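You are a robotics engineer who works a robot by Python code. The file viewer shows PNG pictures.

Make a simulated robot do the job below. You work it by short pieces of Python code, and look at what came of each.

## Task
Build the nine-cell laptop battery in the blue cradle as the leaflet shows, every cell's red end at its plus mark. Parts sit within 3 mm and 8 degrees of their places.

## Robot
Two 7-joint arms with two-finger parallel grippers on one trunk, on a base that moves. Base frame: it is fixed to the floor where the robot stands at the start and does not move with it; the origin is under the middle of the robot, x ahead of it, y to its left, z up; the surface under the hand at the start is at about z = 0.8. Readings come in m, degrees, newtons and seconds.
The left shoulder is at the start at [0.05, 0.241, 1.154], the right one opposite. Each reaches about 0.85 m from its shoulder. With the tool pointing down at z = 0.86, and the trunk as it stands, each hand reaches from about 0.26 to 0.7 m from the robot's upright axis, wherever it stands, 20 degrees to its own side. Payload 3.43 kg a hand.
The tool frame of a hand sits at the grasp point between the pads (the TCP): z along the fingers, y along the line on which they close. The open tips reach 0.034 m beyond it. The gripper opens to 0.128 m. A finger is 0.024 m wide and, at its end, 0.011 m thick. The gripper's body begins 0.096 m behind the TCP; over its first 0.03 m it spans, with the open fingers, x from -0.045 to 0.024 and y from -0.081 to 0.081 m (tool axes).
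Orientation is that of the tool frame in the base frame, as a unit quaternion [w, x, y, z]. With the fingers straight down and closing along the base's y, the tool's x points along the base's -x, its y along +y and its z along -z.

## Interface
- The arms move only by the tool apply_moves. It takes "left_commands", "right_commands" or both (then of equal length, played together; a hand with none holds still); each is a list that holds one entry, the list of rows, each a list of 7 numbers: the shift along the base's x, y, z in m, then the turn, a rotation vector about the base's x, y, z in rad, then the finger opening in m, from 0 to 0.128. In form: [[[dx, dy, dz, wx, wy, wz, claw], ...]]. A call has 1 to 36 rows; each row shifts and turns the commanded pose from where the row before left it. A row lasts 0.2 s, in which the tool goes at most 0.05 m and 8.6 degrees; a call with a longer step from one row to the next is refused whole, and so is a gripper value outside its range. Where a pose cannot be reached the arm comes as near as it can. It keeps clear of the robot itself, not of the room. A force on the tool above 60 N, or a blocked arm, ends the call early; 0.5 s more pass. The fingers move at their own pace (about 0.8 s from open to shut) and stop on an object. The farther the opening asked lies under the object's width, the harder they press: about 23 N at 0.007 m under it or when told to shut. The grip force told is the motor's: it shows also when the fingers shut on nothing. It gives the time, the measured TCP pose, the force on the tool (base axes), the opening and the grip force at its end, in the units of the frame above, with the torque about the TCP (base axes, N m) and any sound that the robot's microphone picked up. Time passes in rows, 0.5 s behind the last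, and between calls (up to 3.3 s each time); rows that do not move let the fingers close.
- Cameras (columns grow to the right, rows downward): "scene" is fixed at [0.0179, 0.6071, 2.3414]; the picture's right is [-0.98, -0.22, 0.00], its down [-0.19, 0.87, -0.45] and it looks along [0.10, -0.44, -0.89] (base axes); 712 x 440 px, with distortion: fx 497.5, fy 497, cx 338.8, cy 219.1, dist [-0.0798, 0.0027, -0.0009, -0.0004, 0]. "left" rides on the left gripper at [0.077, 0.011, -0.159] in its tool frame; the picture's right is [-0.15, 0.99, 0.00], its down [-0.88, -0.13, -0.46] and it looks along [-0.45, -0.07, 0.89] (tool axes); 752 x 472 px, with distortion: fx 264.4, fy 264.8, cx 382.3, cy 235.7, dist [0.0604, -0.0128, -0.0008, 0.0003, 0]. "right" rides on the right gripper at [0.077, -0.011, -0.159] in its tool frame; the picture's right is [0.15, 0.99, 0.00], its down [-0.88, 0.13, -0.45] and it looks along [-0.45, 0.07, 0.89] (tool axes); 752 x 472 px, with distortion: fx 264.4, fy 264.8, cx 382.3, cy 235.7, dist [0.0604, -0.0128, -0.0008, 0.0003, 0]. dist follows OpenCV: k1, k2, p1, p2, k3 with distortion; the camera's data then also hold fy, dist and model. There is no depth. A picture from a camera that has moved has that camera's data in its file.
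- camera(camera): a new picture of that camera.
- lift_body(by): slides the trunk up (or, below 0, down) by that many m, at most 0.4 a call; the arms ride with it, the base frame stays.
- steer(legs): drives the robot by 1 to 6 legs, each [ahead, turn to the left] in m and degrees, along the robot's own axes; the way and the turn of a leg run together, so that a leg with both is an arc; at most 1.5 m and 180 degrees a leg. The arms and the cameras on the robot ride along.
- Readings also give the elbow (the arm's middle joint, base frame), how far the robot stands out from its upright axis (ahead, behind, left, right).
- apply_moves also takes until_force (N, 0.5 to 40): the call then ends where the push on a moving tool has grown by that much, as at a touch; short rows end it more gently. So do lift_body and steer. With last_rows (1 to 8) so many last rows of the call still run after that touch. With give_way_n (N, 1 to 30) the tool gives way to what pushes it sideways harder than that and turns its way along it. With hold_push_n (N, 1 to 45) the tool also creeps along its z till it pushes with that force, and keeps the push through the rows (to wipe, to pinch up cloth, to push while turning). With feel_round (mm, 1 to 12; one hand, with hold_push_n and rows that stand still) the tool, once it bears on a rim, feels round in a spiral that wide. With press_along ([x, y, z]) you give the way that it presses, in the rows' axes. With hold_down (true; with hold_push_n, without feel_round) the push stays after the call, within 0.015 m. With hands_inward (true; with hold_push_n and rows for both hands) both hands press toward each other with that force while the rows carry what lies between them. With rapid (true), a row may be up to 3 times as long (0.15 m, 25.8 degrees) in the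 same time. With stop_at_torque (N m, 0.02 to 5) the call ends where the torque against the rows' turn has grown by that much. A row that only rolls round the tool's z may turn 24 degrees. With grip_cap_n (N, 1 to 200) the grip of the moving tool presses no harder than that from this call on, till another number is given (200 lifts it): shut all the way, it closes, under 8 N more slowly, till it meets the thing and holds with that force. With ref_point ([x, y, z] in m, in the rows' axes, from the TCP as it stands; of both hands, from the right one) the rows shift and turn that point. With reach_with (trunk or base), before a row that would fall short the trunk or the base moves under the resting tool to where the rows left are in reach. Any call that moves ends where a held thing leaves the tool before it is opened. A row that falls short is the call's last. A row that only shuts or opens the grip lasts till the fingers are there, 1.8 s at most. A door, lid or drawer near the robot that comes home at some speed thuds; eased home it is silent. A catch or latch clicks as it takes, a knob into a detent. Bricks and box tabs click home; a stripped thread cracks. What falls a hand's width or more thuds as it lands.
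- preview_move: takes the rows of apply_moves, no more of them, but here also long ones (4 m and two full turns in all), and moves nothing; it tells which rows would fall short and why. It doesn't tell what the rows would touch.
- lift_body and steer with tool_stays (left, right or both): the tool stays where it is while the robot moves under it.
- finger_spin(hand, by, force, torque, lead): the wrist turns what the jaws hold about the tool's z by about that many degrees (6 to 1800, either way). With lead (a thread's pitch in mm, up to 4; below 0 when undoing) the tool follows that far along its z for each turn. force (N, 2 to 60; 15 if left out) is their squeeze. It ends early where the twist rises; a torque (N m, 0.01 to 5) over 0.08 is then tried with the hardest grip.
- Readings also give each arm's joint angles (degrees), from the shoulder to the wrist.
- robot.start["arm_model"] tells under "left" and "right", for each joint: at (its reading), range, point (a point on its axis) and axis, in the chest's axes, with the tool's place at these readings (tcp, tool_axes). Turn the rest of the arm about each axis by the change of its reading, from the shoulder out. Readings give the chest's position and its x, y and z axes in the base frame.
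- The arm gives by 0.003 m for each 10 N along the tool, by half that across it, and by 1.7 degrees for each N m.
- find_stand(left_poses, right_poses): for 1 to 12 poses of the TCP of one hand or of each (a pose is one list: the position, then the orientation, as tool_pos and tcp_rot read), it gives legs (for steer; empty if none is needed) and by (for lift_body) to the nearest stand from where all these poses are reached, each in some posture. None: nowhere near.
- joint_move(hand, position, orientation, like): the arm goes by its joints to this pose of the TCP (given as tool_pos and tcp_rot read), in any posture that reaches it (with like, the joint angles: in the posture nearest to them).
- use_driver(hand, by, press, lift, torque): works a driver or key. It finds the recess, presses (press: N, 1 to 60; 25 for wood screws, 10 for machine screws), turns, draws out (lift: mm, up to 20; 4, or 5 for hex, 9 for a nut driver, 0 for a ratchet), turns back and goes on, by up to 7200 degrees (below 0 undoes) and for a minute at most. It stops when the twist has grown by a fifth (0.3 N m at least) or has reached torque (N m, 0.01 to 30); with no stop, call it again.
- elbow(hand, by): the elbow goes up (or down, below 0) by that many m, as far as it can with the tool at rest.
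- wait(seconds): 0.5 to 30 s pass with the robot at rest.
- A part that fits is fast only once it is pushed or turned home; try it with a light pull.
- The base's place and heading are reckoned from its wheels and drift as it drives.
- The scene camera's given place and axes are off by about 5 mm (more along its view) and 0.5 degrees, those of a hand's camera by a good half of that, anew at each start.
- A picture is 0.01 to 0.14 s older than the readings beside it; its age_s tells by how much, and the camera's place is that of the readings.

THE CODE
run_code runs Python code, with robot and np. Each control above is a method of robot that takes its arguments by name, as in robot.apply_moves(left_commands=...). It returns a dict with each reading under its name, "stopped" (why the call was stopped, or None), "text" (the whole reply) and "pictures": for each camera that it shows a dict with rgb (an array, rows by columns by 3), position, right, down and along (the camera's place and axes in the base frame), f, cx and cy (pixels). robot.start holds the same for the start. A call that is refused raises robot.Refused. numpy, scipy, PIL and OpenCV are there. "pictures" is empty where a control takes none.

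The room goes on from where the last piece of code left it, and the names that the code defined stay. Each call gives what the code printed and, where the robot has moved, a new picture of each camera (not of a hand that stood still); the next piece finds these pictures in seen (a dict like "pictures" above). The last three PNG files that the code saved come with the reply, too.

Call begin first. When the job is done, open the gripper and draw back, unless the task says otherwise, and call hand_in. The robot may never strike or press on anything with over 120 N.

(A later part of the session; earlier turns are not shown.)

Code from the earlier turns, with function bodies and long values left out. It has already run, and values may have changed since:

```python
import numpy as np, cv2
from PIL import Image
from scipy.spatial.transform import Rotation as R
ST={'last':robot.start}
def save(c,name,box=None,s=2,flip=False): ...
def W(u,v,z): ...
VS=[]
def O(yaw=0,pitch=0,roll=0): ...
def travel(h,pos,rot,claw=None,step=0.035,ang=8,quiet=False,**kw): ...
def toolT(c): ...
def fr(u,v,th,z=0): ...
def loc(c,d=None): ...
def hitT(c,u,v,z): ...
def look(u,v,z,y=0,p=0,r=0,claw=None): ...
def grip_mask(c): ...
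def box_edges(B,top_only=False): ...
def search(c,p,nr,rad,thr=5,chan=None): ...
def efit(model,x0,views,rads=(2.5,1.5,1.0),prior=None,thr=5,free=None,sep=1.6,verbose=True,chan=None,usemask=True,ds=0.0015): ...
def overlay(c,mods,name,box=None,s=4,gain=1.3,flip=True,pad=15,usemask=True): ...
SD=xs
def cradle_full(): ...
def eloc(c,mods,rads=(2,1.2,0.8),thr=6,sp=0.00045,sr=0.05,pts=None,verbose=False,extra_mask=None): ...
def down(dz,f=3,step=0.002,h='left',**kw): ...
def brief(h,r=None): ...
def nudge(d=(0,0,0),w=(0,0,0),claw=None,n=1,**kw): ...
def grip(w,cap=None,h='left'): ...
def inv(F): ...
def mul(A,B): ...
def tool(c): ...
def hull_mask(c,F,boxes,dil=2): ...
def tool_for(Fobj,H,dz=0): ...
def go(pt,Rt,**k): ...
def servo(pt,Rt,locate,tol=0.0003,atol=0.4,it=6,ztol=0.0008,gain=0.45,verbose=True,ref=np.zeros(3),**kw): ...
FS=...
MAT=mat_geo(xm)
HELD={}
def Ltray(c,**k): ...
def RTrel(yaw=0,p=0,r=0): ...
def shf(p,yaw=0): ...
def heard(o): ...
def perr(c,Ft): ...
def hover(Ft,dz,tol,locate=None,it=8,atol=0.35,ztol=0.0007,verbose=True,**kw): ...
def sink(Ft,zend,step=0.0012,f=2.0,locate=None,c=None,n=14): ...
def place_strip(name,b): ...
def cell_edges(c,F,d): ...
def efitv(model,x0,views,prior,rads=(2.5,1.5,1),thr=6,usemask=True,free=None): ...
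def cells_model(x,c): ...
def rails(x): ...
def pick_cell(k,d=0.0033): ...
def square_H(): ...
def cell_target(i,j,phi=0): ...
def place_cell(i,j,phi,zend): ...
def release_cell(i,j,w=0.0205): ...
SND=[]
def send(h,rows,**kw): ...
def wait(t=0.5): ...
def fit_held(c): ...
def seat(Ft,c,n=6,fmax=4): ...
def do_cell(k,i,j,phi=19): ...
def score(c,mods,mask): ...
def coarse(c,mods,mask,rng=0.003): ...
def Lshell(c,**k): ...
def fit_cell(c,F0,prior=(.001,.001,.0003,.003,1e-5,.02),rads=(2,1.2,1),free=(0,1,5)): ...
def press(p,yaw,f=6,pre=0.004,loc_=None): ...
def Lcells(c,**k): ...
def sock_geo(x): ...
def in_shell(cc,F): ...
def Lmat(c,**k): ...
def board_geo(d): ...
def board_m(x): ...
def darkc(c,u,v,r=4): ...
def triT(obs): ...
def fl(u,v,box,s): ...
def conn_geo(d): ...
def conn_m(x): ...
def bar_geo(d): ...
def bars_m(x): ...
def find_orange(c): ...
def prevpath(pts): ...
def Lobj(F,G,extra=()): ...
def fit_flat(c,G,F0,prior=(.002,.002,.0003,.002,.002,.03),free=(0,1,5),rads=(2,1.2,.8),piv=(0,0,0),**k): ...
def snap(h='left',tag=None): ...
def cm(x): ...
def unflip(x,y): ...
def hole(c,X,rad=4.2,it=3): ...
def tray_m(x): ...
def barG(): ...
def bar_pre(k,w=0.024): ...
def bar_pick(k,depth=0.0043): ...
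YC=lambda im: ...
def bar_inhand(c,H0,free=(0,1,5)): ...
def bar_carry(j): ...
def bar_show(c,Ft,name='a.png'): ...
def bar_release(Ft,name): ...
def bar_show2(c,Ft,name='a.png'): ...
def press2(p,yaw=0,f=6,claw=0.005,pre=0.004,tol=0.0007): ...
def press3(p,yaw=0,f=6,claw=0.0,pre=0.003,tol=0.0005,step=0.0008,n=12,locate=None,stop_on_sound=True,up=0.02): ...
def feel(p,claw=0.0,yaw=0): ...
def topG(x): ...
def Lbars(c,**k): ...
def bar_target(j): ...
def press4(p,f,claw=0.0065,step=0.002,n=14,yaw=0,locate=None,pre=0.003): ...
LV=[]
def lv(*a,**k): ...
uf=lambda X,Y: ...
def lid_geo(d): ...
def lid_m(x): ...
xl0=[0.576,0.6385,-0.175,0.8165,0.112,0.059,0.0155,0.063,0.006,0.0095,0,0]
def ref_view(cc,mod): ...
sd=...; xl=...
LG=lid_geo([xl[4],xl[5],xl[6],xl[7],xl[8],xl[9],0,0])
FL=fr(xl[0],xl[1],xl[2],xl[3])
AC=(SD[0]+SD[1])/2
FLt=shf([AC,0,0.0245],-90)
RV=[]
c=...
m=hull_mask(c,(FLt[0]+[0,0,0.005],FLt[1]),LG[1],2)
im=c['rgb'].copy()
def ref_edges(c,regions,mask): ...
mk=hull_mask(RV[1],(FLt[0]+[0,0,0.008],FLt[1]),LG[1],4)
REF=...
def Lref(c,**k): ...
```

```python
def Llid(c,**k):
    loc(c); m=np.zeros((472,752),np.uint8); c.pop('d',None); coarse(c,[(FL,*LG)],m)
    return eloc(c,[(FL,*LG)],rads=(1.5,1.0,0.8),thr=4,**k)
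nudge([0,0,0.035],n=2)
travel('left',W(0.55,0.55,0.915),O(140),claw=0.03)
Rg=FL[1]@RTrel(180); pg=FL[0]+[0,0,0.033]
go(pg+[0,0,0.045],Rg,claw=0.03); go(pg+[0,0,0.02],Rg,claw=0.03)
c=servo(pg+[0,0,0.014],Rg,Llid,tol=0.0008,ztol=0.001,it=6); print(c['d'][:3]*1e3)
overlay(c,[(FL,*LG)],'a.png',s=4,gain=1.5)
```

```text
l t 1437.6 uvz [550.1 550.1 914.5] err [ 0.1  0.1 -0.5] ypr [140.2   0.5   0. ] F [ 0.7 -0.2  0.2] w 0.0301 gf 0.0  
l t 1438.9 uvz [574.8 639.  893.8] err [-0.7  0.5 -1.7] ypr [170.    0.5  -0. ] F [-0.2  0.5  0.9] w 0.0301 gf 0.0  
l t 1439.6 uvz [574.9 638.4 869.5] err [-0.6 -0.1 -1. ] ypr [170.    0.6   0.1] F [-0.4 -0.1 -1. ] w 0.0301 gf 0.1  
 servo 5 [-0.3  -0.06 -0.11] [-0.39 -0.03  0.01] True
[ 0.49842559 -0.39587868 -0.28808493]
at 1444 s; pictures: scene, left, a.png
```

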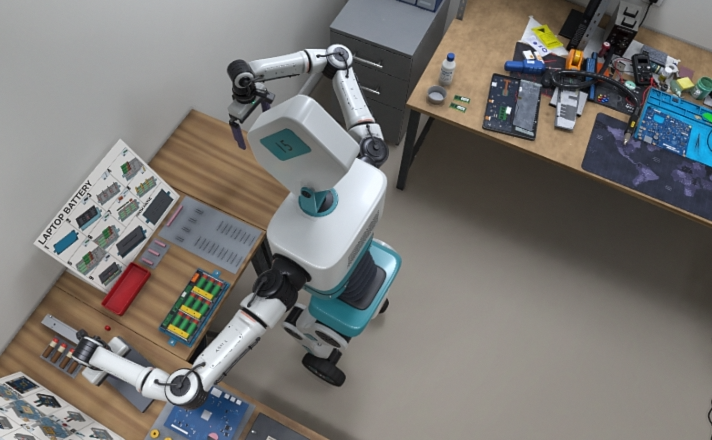

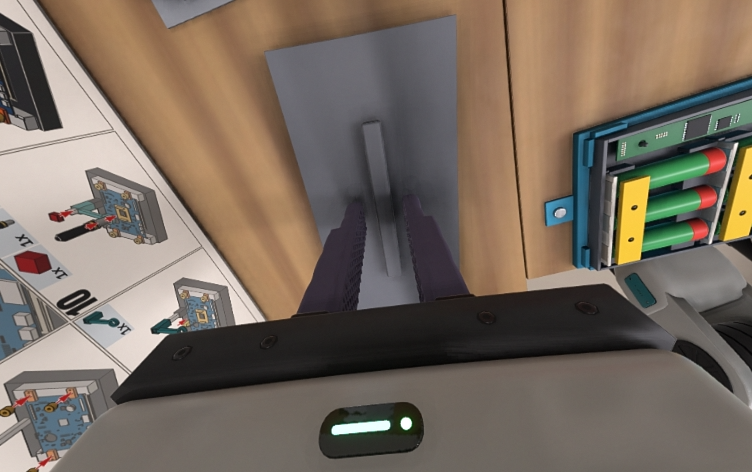

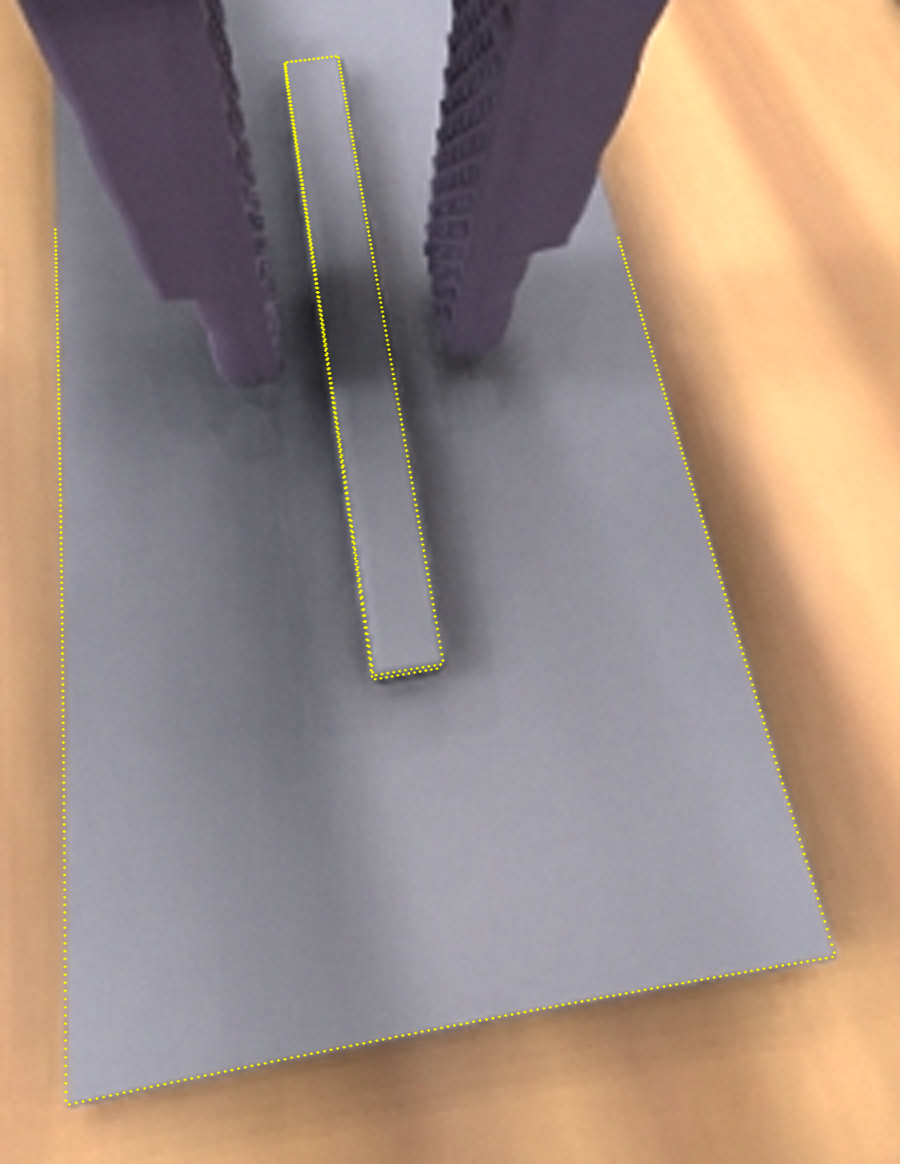

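```python
nudge(claw=0.02,n=2)
down(0.010,2.5,0.002)
c=servo(pg+[0,0,0.0015],Rg,Llid,tol=0.0006,ztol=0.0006,atol=0.25,it=8,until_force=3)
grip(0.0145,cap=30); grip(0.0)
c=Llid(loc(snap())); H0=mul(inv(tool(c)),FL); print('H0',(H0[0]*1e3).round(2),np.degrees(R.from_matrix(H0[1]@RTrel(180)).as_rotvec()).round(2))
nudge([0,0,0.005],n=2); nudge([0,0,0.02],n=2); c=loc(snap()); brief('left'); print(ST['last']['left_mean force'],ST['last']['left_moment'])
def lid_inhand(c,H0,free=(0,1,2,3,4,5),pr=(.002,.002,.0004,.015,.015,.02)):
    cc=loc(dict(c)); t=toolT(cc); F0=mul(t,H0)
    F=fit_flat(cc,LG,F0,prior=pr,free=free,thr=4)
    H=mul(inv(t),F); print('  H',(H[0]*1e3).round(2),np.degrees(R.from_matrix(H[1]@RTrel(180)).as_rotvec()).round(2))
    return H
H=lid_inhand(c,H0); HELD.update(H=H,B=LG[1])
overlay(c,[(mul(toolT(c),H),*LG)],'a.png',s=4,gain=1.5)
```

```text
l t 1447.3 uvz [575.4 637.4 856.1] err [ 1.5 -1.3 -0.4] ypr [170.    0.1  -0.3] F [-0.1  0.9 -0.2] w 0.0204 gf 0.0  
 servo 2 [-0.09 -0.46 -0.15] [0.12 0.16 0.01] True
l t 1450.2 uvz [574.4 639.4 853.2] err [ 0.7  0.3 -0.6] ypr [170.   -0.2   0.1] F [-0.3  0.   0.1] w 0.0142 gf 0.0  
l t 1451.5 uvz [574.4 639.4 853.2] err [ 0.7  0.3 -0.6] ypr [170.   -0.4   0. ] F [-0.8  0.1  0.9] w 0.0132 gf 22.5  
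H0 [-0.09  0.01 34.74] [ 0.09 -0.18  0.02]
l t 1454.1 uvz [574.3 640.3 876. ] err [ 0.6  1.2 -2.8] ypr [170.   -0.2   0.1] F [ 0.5 -0.2 -0.5] w 0.0132 gf 23.3  
[-0.44, 0.49, -0.55] [-0.01, 0.03, 0.01]
  fit d [-0.03 -0.13  0.32] [ 0.91  0.27 -0.09] sd [0.03 0.02 0.07] [0.08 0.07 0.02]
  H [-0.12  0.14 34.42] [ 1.   -0.46  0.11]
at 1454 s; pictures: scene, left, a.png
```

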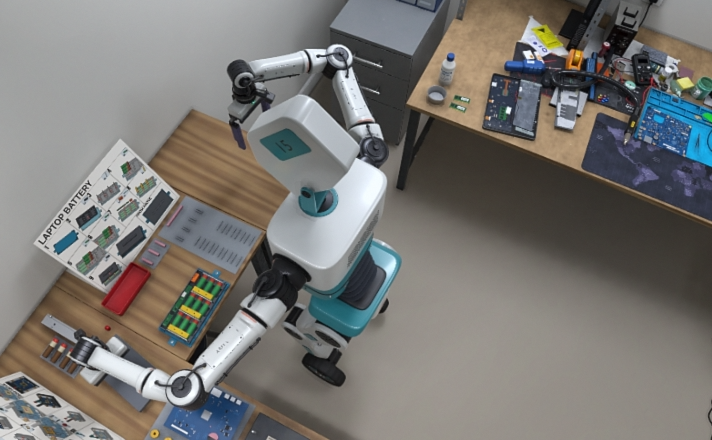

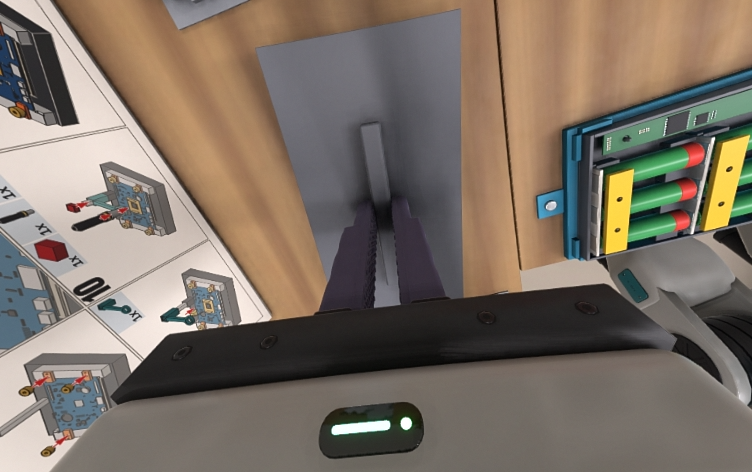

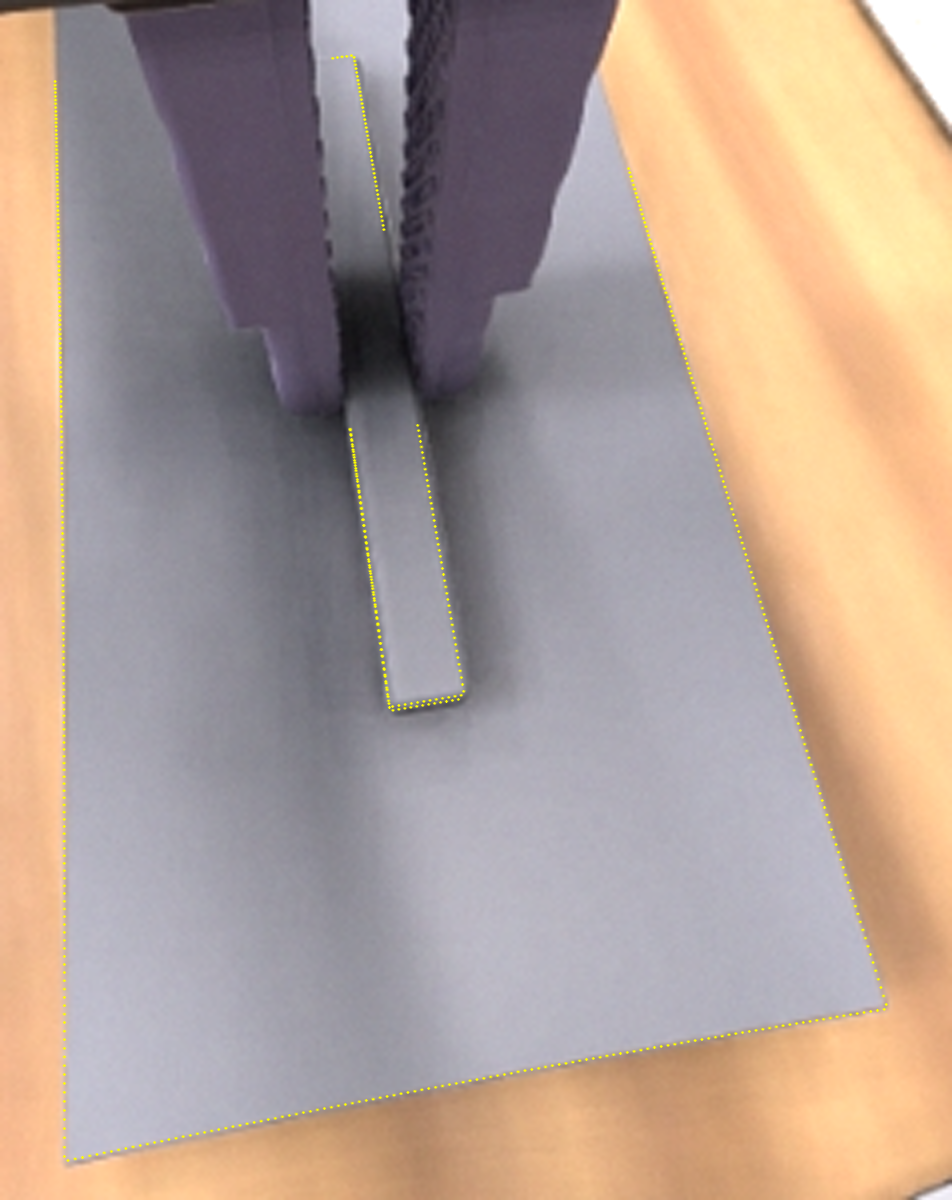

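```python
def lid_fitG(x): return lid_geo([xl[4],xl[5],xl[6],xl[7],x,xl[9],0,0])
LG=lid_fitG(0.0068)
LGo=(box_edges(LG[1][0],True)+[((s*xl[7],-0.0068,xl[9]),(s*xl[7],0.0068,xl[9])) for s in(-1,1)],LG[1])
def lid_inhand(c,H0,free=(0,1,2,3,4,5),pr=(.002,.002,.0003,.01,.01,.02),G=None):
    cc=loc(dict(c)); t=toolT(cc); F0=mul(t,H0)
    F=fit_flat(cc,G or LGo,F0,prior=pr,free=free,thr=4)
    H=mul(inv(t),F); print('  H',(H[0]*1e3).round(2),np.degrees(R.from_matrix(H[1]@RTrel(180)).as_rotvec()).round(2))
    return H
print('before lift'); lid_inhand(VS[-2],H0); print('after'); lid_inhand(c,H0); lid_inhand(c,H0,G=LG); lid_inhand(c,H0,free=(0,1,5))
nudge([0,0,0.045],n=2)
travel('left',W(0.54,0.50,0.925),O(130),step=0.025,ang=5)
t=tool_for(FLt,H0,0.04)
go(t[0]+[0,0,0.01],t[1],step=0.025,ang=5); go(t[0]-[0,0,0.01],t[1])
c=loc(snap()); lid_inhand(c,H0);lid_inhand(c,H0,free=(0,1,5))
```

```text
before lift
  fit d [-0.06  0.06  0.29] [-0.01  0.06 -0.02] sd [0.03 0.09 0.12] [0.22 0.09 0.03]
  H [-0.15 -0.06 34.45] [ 0.07 -0.24  0.03]
after
  fit d [-0.13  0.31  0.57] [-0.34  0.3  -0.13] sd [0.03 0.07 0.09] [0.2  0.07 0.02]
  H [-0.22 -0.3  34.16] [-0.25 -0.48  0.14]
  fit d [-0.11  0.18  0.5 ] [ 0.01  0.29 -0.11] sd [0.03 0.03 0.07] [0.1  0.06 0.02]
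  H [-0.2  -0.17 34.24] [ 0.1  -0.47  0.13]
  fit d [-0.14  0.11  0.  ] [ 0.    0.   -0.07] sd [0.02 0.02 0.  ] [0.   0.   0.02]
  H [-0.23 -0.1  34.74] [ 0.09 -0.18  0.08]
l t 1457.1 uvz [542.  499.4 923. ] err [ 2.  -0.6 -2. ] ypr [130.2   0.2  -0. ] F [ 0.3  0.6 -1.2] w 0.0132 gf 22.8  
l t 1459.3 uvz [517.  368.3 918.7] err [ 1.5 -0.9 -2. ] ypr [89.4  0.4 -0. ] F [ 0.1  0.2 -1.3] w 0.0132 gf 23.4  
l t 1460.0 uvz [517.5 369.3 898.2] err [ 2.1  0.1 -2.5] ypr [89.4  0.4  0.1] F [-0.4 -0.4 -0.6] w 0.0132 gf 23.3  
  fit d [0.17 0.32 0.54] [-0.24  0.15 -0.09] sd [0.04 0.09 0.09] [0.25 0.07 0.02]
  H [ 0.09 -0.31 34.2 ] [-0.15 -0.33  0.11]
  fit d [0.22 0.19 0.  ] [ 0.    0.   -0.04] sd [0.03 0.03 0.  ] [0.   0.   0.02]
  H [ 0.13 -0.18 34.74] [ 0.09 -0.18  0.06]
at 1460 s; pictures: scene, left
```

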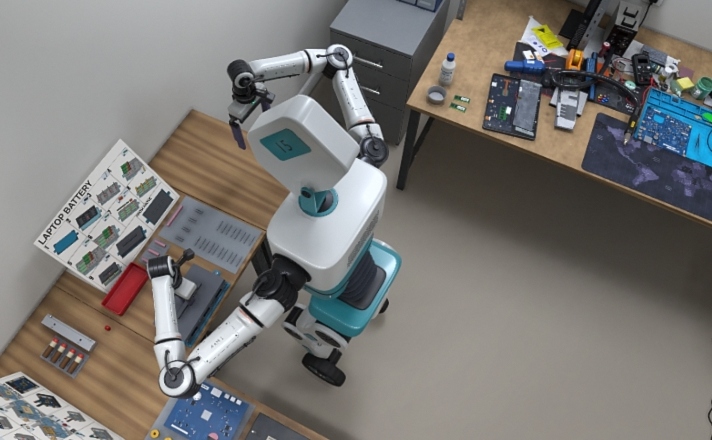

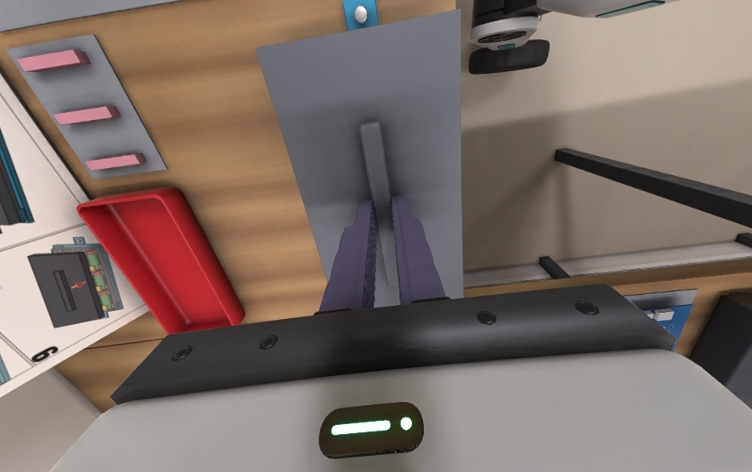

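```python
H=(np.array([-0.00005,-0.0002,0.0344]),R.from_rotvec(np.radians([0.0,-0.3,0.1])).as_matrix()@RTrel(180).T); HELD.update(H=H,B=LG[1])
print(np.degrees(R.from_matrix(H[1]@RTrel(180)).as_rotvec()).round(2))
SND.clear()
down(0.018,2.5,0.003)
c=hover(FLt,0.0075,0.0003,locate=Lref,it=12,atol=0.15,ztol=0.001,verbose=2,until_force=3)
Lref(c,verbose=True); lid_inhand(c,H); print(perr(c,FLt))
overlay(c,[REF,(mul(tool(c),H),*LG)],'a.png',box=(0,0,752,400),s=2)
```

```text
[ 0.  -0.3  0.1]
l t 1462.0 uvz [518.7 369.5 881.1] err [ 3.3  0.3 -1.6] ypr [89.4  0.4  0.1] F [-0.5  0.4 -1.3] w 0.0132 gf 22.6  
 servo 13 [-2.02 -1.91 -2.76] [-0.55 -0.25 -0.37] [-0.14  1.13 -1.12] [-0.36 -0.46  0.67] [ 0.04  0.82 -0.1 ] [-0.06  0.83  0.16] [ 0.03 -0.23 -0.49] [-0.54  0.09  0.47] [-0.33  0.32 -0.42] [-0.35  0.28 -0.1 ] [ 0.15 -0.26  0.48] [-0.47  0.02 -0.01] [-0.53  0.01 -0.77] [-0.09  0.1  -0.09] False
loc n 880 med 0.1 d [0.17 1.58 0.08] [ 0.11 -0.07  0.01] tcp [515.63 369.27 878.62] ypr [89.47 -0.13 -0.03]
  fit d [0.14 0.12 0.2 ] [-0.18  0.07 -0.04] sd [0.03 0.08 0.1 ] [0.23 0.09 0.02]
  H [ 0.09 -0.32 34.2 ] [-0.18 -0.37  0.14]
(array([0.00051756, 0.00000902, 0.00826974]), array([ 0.09422046, -0.09786528,  0.09429197]))
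at 1475 s; pictures: scene, left, a.png
```

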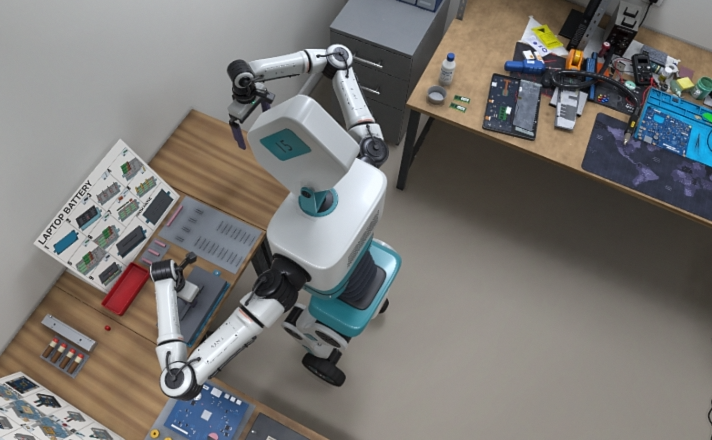

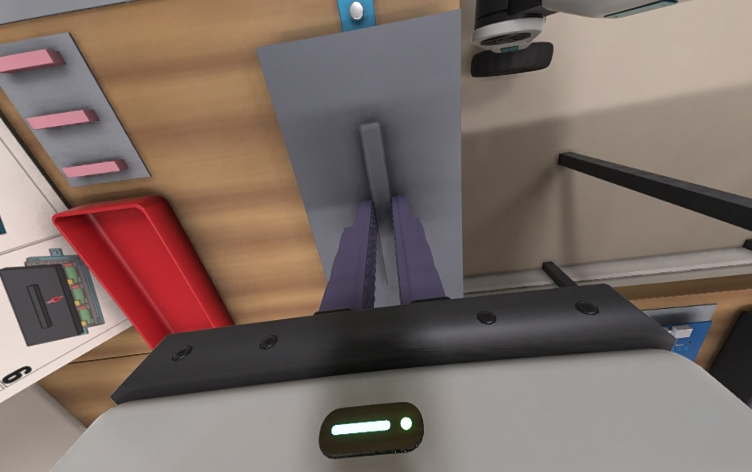

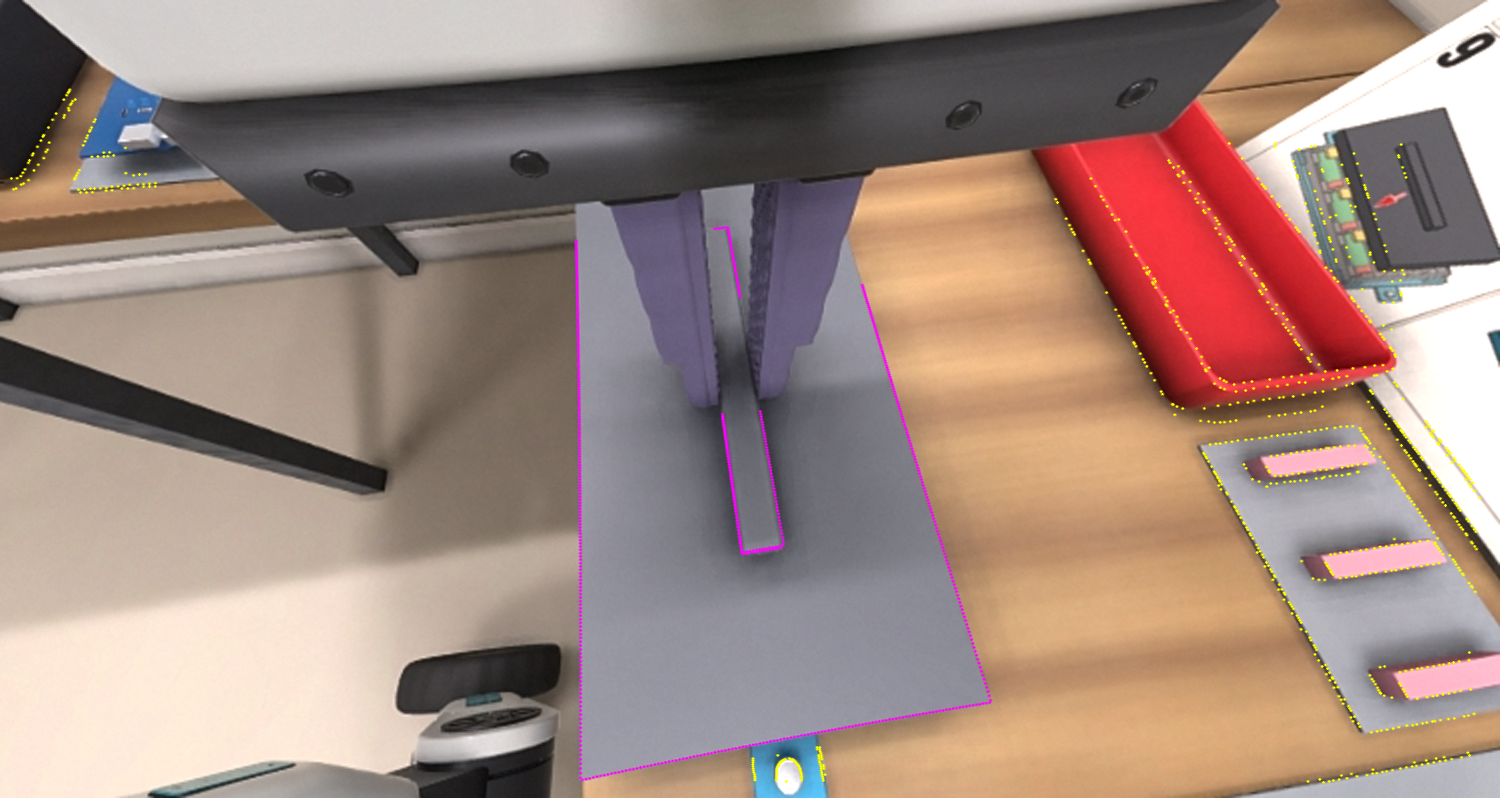

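```python
c,ok=sink(FLt,-0.001,step=0.001,f=2.0,locate=Lref,c=c,n=16); print(ok,SND,ST['last']['left_moment']); lid_inhand(c,H)
```

```text
sink [-0.36 -0.26  6.71] [ 0.04 -0.13  0.06] F [ 0.1 -0.2 -1. ]  
  sink [0.01 1.06 5.65] [ 0.07 -0.09  0.09] F [-0.2 -0.2 -0.7]  
  sink [0.07 1.04 5.69] [ 0.08 -0.09  0.09] F [ 0.1  0.1 -0.7]  
  sink [-0.79  0.53  4.32] [ 0.1  -0.08  0.11] F [ 0.   0.2 -0.9]  
  sink [-0.13 -0.09  2.73] [ 0.06 -0.07  0.08] F [-0.1 -0.1 -1.2]  
  sink [-0.11 -0.    1.35] [ 0.04 -0.06  0.07] F [ 0.  -0.1 -0.7]  
  sink [0.67 0.34 0.02] [ 0.05 -0.06  0.06] F [-0.   0.1 -0.7]  
   ** 1483.2 ['heard: snap']
  sink [0.1  0.28 0.14] [ 0.1  -0.05  0.09] F [-2.1  0.9  1.3] STOP ['heard: snap']
False [(1483.2, ['heard: snap'])] [0.03, -0.03, 0.03]
  fit d [ 0.02 -0.17  0.79] [-0.14 -0.   -0.09] sd [0.03 0.08 0.12] [0.22 0.1  0.03]
  H [-0.02 -0.03 33.61] [-0.14 -0.3   0.19]
at 1484 s; pictures: scene, left
```

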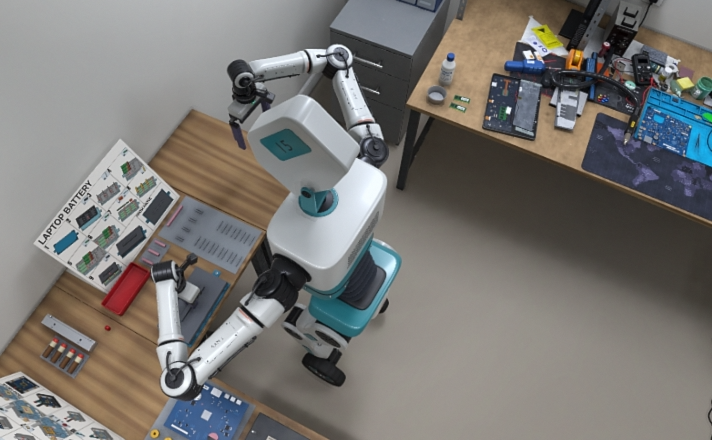

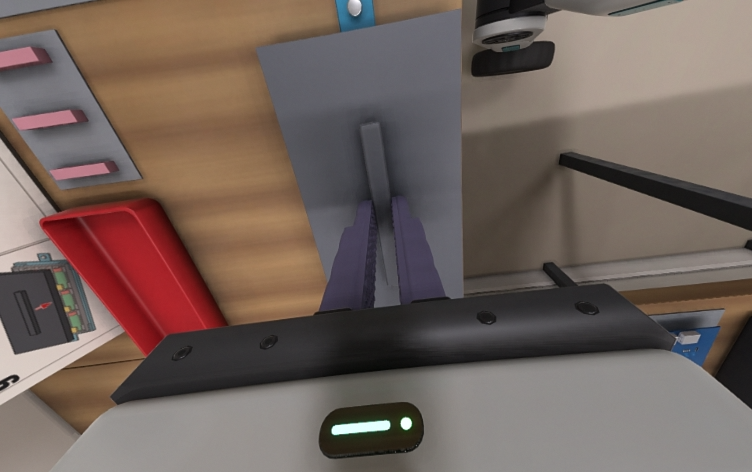

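```python
SND.clear(); grip(0.022); nudge([0,0,0.012],n=3); nudge([0,0,0.02],n=2,claw=0.05); HELD.clear()
FV=[]
def Lcr(c,**k):
    F,E,B=cradle_full(); Fr=mul(inv(F),FLt)[0]
    occ=[(Fr[0]-xl[5],Fr[0]+xl[5],Fr[1]-xl[4],Fr[1]+xl[4],Fr[2]-xl[6],Fr[2]+.001),(Fr[0]-.0571,Fr[0]+.0571,Fr[1]-.1099,Fr[1]+.1099,.8087,Fr[2])]
    mods=[(F,E,B+occ),MAT]; loc(c); c.pop('d',None); coarse(c,mods,np.zeros((472,752),np.uint8),rng=0.002)
    return eloc(c,mods,rads=(1.2,0.8),**k)
travel('left',W(0.52,0.37,0.92),O(90),claw=0.128)
c=look(0.515,0.33,0.885,90,35,claw=0.128); c['keep']=1; FV.append(c); save(c,'a.png',s=2,flip=True)
travel('left',W(0.52,0.37,0.92),O(90),claw=0.128); travel('left',W(0.52,0.37,0.92),O(0),claw=0.128)
c=look(0.50,0.365,0.895,0,38,claw=0.128); c['keep']=1; FV.append(c); save(c,'b.png',s=2,flip=True)
travel('left',W(0.55,0.37,0.92),O(0),claw=0.128)
c=look(0.56,0.37,0.91,0,0,claw=0.128); c['keep']=1; FV.append(c)
for c in FV: Lcr(c,verbose=True)
Fm=fit_flat(FV,LG,FLt,prior=(.003,.003,.003,.03,.03,.03),free=(0,1,2,3,4,5),thr=4); print(SND)
```

```text
l t 1484.9 uvz [515.8 367.7 871.1] err [ 3.1  0.1 -0.3] ypr [89.4 -0.2 -0.1] F [-0.8  0.  -0.9] w 0.0222 gf 0.0  
l t 1487.7 uvz [519.8 369.4 919.1] err [-0.2 -0.6 -0.9] ypr [89.8  0.3 -0.1] F [ 0.6 -0.2 -0.6] w 0.128 gf 0.1  
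l t 1489.3 uvz [517.7 329.3 884.9] err [ 2.7 -0.7 -0.1] ypr [90.1 35.2 -0.1] F [ 0.9 -0.5 -0.6] w 0.128 gf 0.0  
l t 1491.3 uvz [520.5 367.6 919. ] err [ 0.5 -2.4 -1. ] ypr [89.7  0.4  0.1] F [ 0.3 -0.5  0.2] w 0.128 gf 0.1  
l t 1494.1 uvz [524.5 370.1 920.8] err [4.5 0.1 0.8] ypr [ 0.1  0.2 -0.3] F [-0.  -0.3  0.9] w 0.128 gf 0.0  
NOT MOVED left hand would fall short: row 4, 5 (row 4: joint 4 at its end (1 is at the shoulder); short by 0.007 m and 8.0 degrees; the last pose is in reach with the trunk moved by -0.25 m; with reach_with the robot looks for a place from which the rows are in reach)
Traceback (most recent call last):
  File "code136", line 12, in <module>
    c=look(0.50,0.365,0.895,0,38,claw=0.128); c['keep']=1; FV.append(c); save(c,'b.png',s=2,flip=True)
  File "code21", line 10, in look
    travel('left',W(u,v,z),O(y,p,r),claw=claw); return loc(snap())
    ~~~~~~^^^^^^^^^^^^^^^^^^^^^^^^^^^^^^^^^^^^
  File "code17", line 44, in travel
    print('NOT MOVED',o['text']); raise RuntimeError('reach')
                                  ^^^^^^^^^^^^^^^^^^^^^^^^^^^
RuntimeError: reach
at 1494 s; pictures: scene, left, a.png
```

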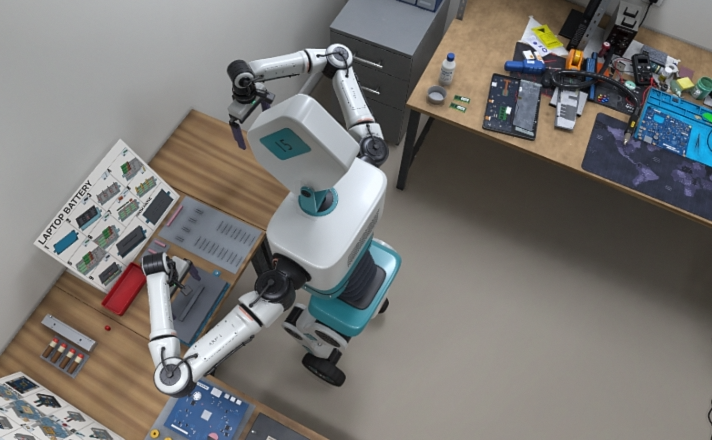

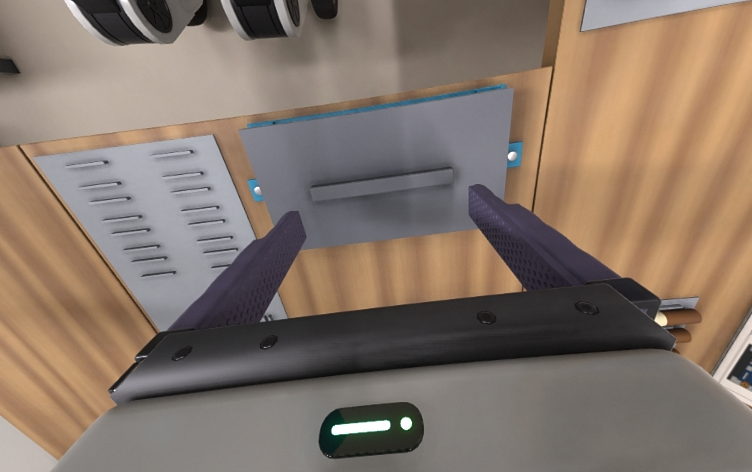

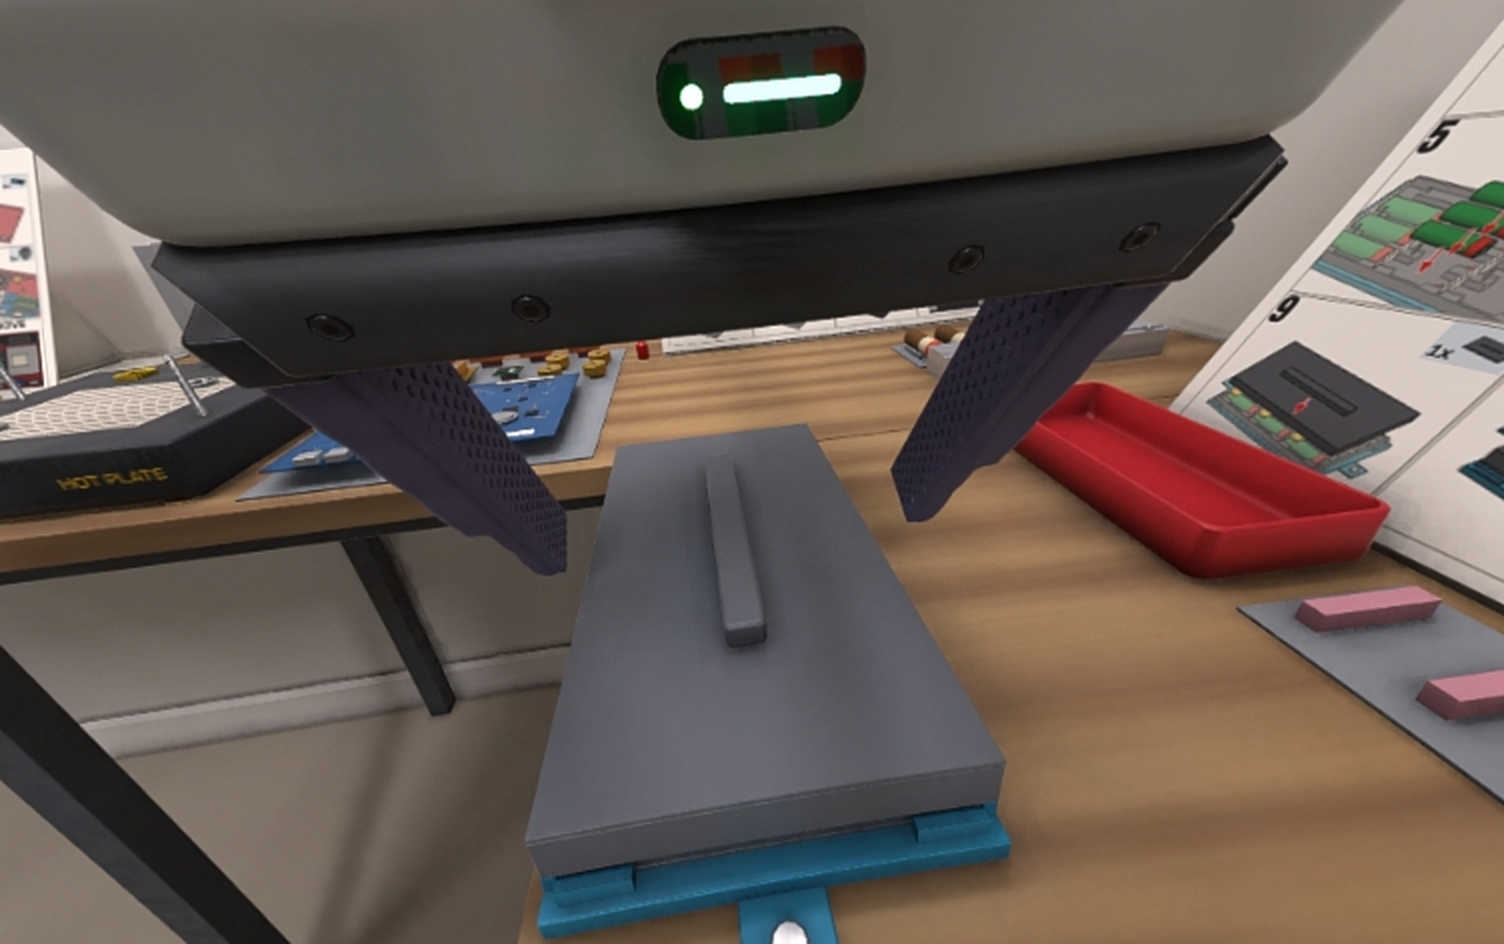

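```python
c=loc(snap()); c['keep']=1; FV.append(c)
c=look(0.58,0.37,0.90,0,0,claw=0.128); c['keep']=1; FV.append(c)
travel('left',W(0.56,0.37,0.92),O(90),claw=0.128)
c=look(0.575,0.37,0.90,180,10,claw=0.128); c['keep']=1; FV.append(c); save(c,'b.png',s=2,flip=True)
for c in FV: Lcr(c,verbose=True)
Fm=fit_flat(FV,LG,FLt,prior=(.003,.003,.003,.03,.03,.03),free=(0,1,2,3,4,5),thr=4); print(SND)
overlay(FV[-1],[(Fm,*LG)],'a.png',s=5,gain=1.4)
```

```text
l t 1495.4 uvz [583.3 370.  898.1] err [ 3.3  0.  -1.9] ypr [-0.2  0.2 -0.1] F [-0.  -0.2  0.4] w 0.128 gf 0.2  
l t 1498.6 uvz [560.8 369.8 920.8] err [ 0.8 -0.2  0.8] ypr [90.2  0.4 -0. ] F [-0.1 -0.1 -0.1] w 0.128 gf 0.0  
l t 1501.5 uvz [577.9 370.3 899.4] err [ 2.9  0.3 -0.6] ypr [180.2  10.3  -0.3] F [ 0.1 -0.2  0.5] w 0.128 gf 0.0  
loc n 90 med 0.16 d [0.13 1.67 0.61] [ 0.02 -0.01  0.01] tcp [517.85 330.76 885.  ] ypr [90.08 35.18 -0.14]
loc n 417 med 0.18 d [ 0.14  0.63 -0.84] [-0.04  0.03 -0.15] tcp [524.48 370.77 919.94] ypr [ 0.23  0.27 -0.29]
loc n 303 med 0.09 d [0.38 0.25 0.19] [0.01 0.02 0.04] tcp [583.42 370.55 898.16] ypr [-0.19  0.52 -0.11]
loc n 245 med 0.1 d [-1.2   0.36 -0.02] [ 0.03  0.03 -0.06] tcp [576.41 370.79 899.04] ypr [180.1   10.3   -0.28]
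  fit d [-0.11  0.15  0.25] [ 0.18 -0.11 -0.02] sd [0.02 0.01 0.02] [0.02 0.01 0.01]
[]
at 1502 s; pictures: scene, left, b.png, a.png
```

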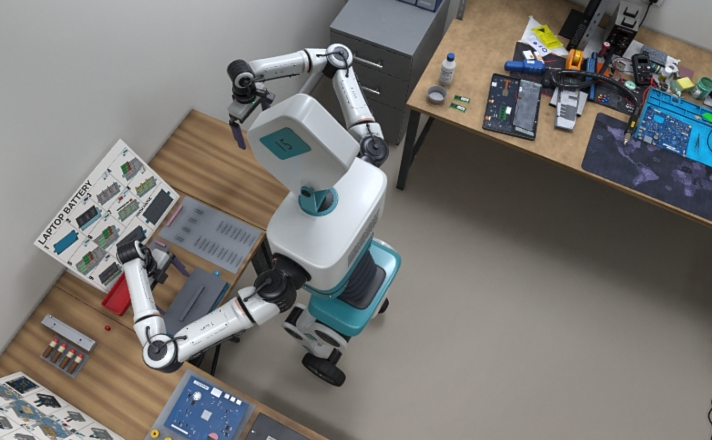

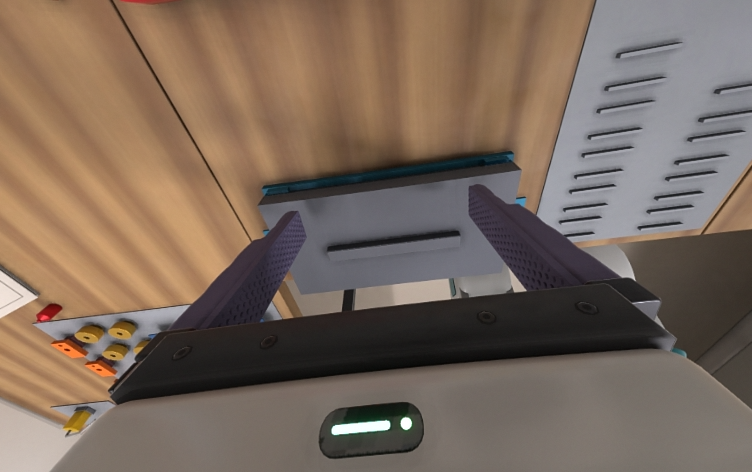

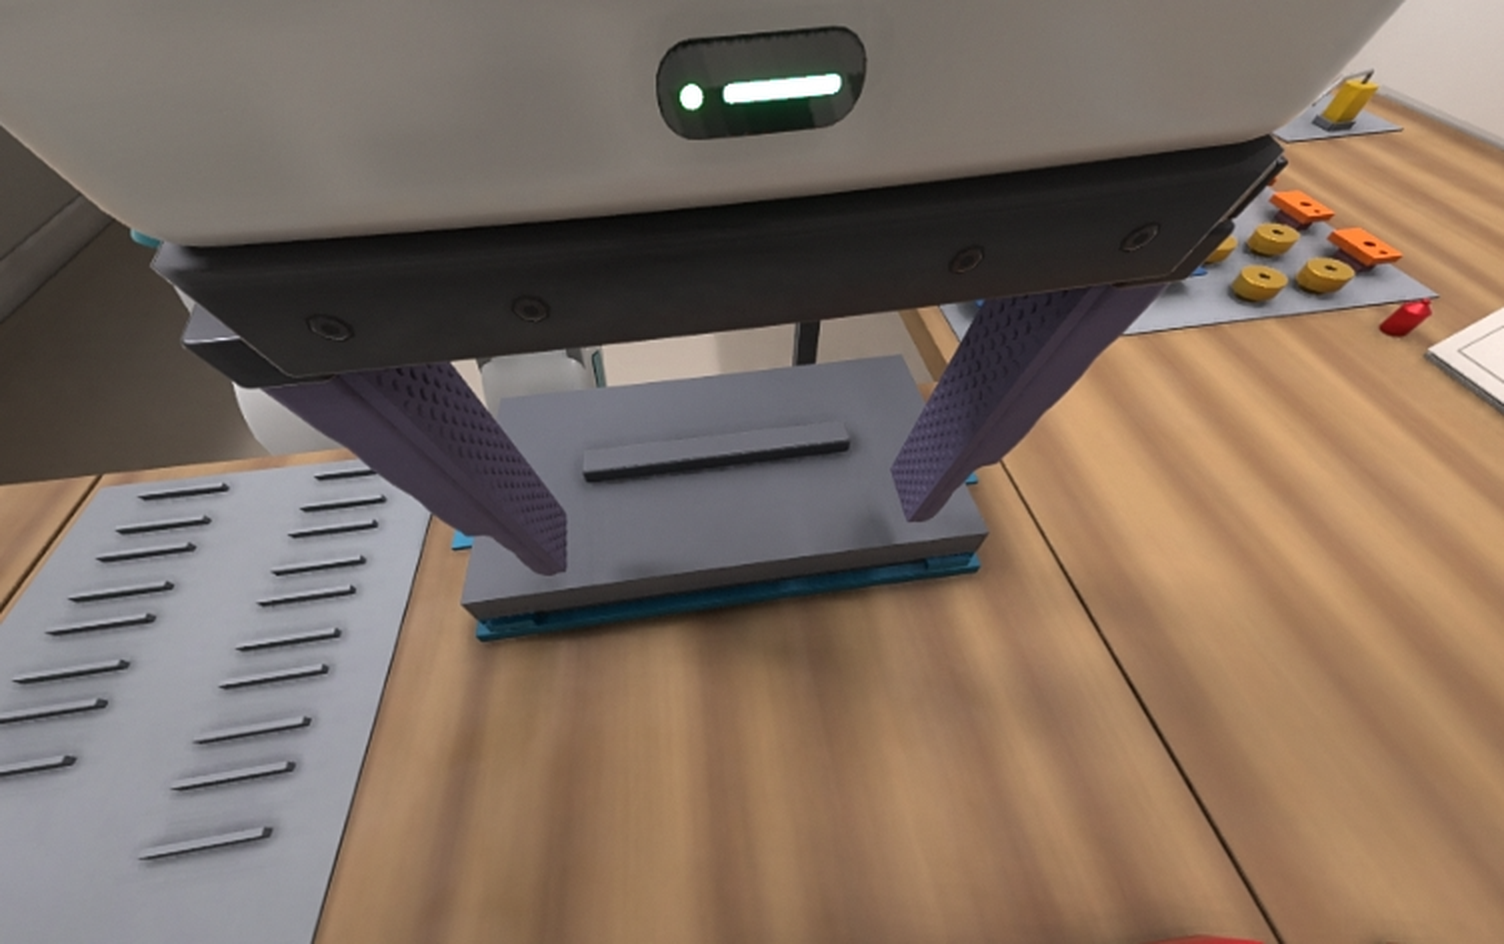

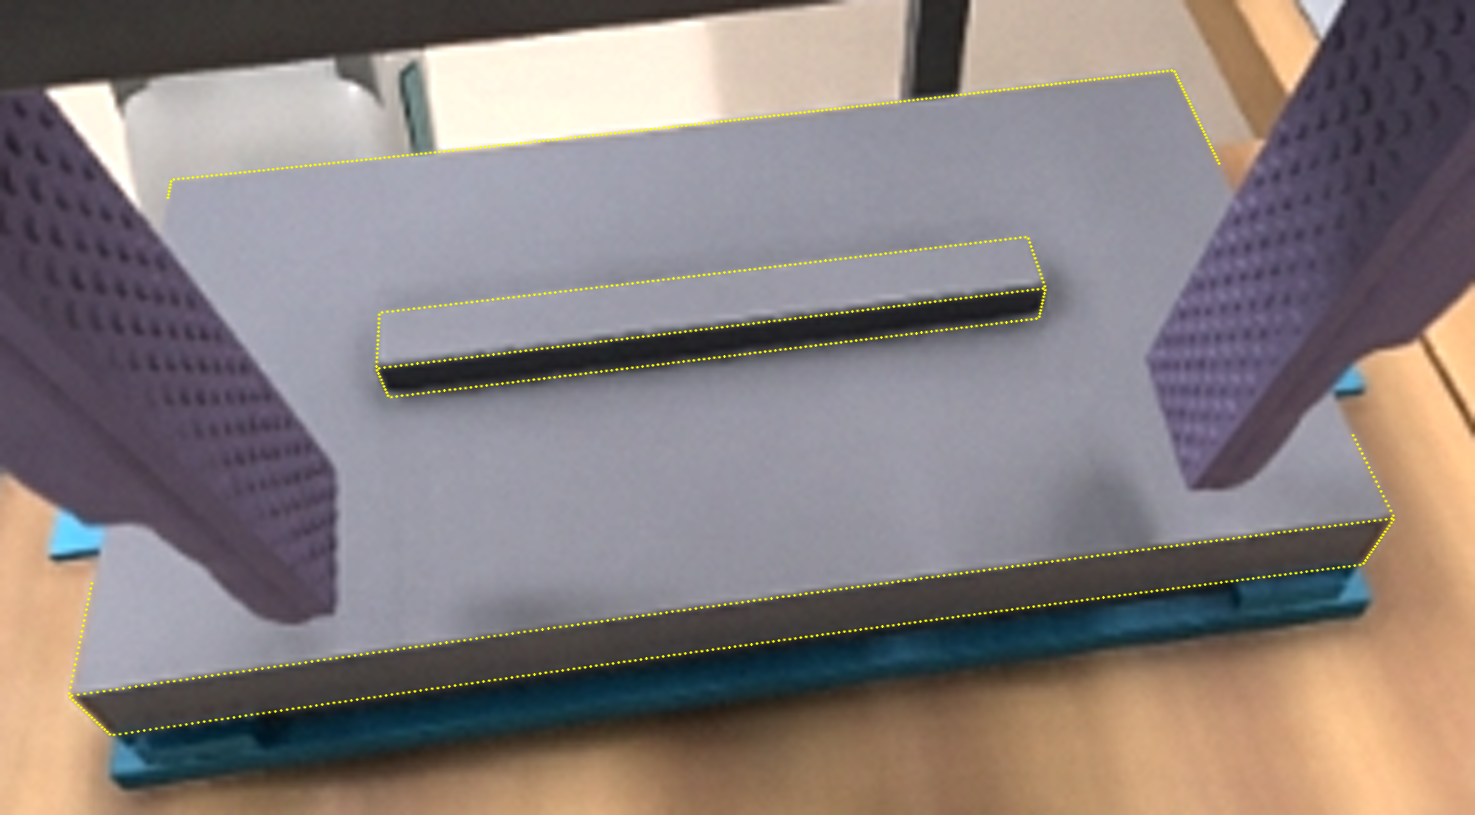

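```python
travel('left',W(0.56,0.37,0.96),O(150),claw=0.128)
travel('left',W(0.55,0.33,1.03),O(20),claw=0.128)
c=look(0.55,0.30,1.06,0,0,claw=0.128)
o=robot.wait(seconds=2); print(o['stopped'],heard(o),SND,o['left_gripper_width'],o['right_gripper_width'])
c=loc(snap()); save(c,'a.png',s=2,flip=True)
sc=robot.camera(camera='scene')['pictures']['scene']; Image.fromarray(sc['rgb']).resize((1424,880),Image.LANCZOS).save('b.png')
```

```text
l t 1503.2 uvz [560.8 370.2 958.9] err [ 0.8  0.2 -1.1] ypr [149.8   0.2  -0.5] F [-0.5 -0.3  0.3] w 0.128 gf 0.1  
l t 1507.0 uvz [ 552.8  331.  1031. ] err [2.8 1.  1. ] ypr [19.9  0.3 -0.2] F [0.1 0.1 1.2] w 0.128 gf 0.0  
l t 1508.1 uvz [ 550.8  300.9 1060.9] err [0.8 0.9 0.9] ypr [ 0.   0.4 -0.2] F [ 0.4 -0.1 -0.5] w 0.128 gf 0.0  
None [] [] 0.128 0.128
at 1511 s; pictures: scene, left, a.png, b.png
```

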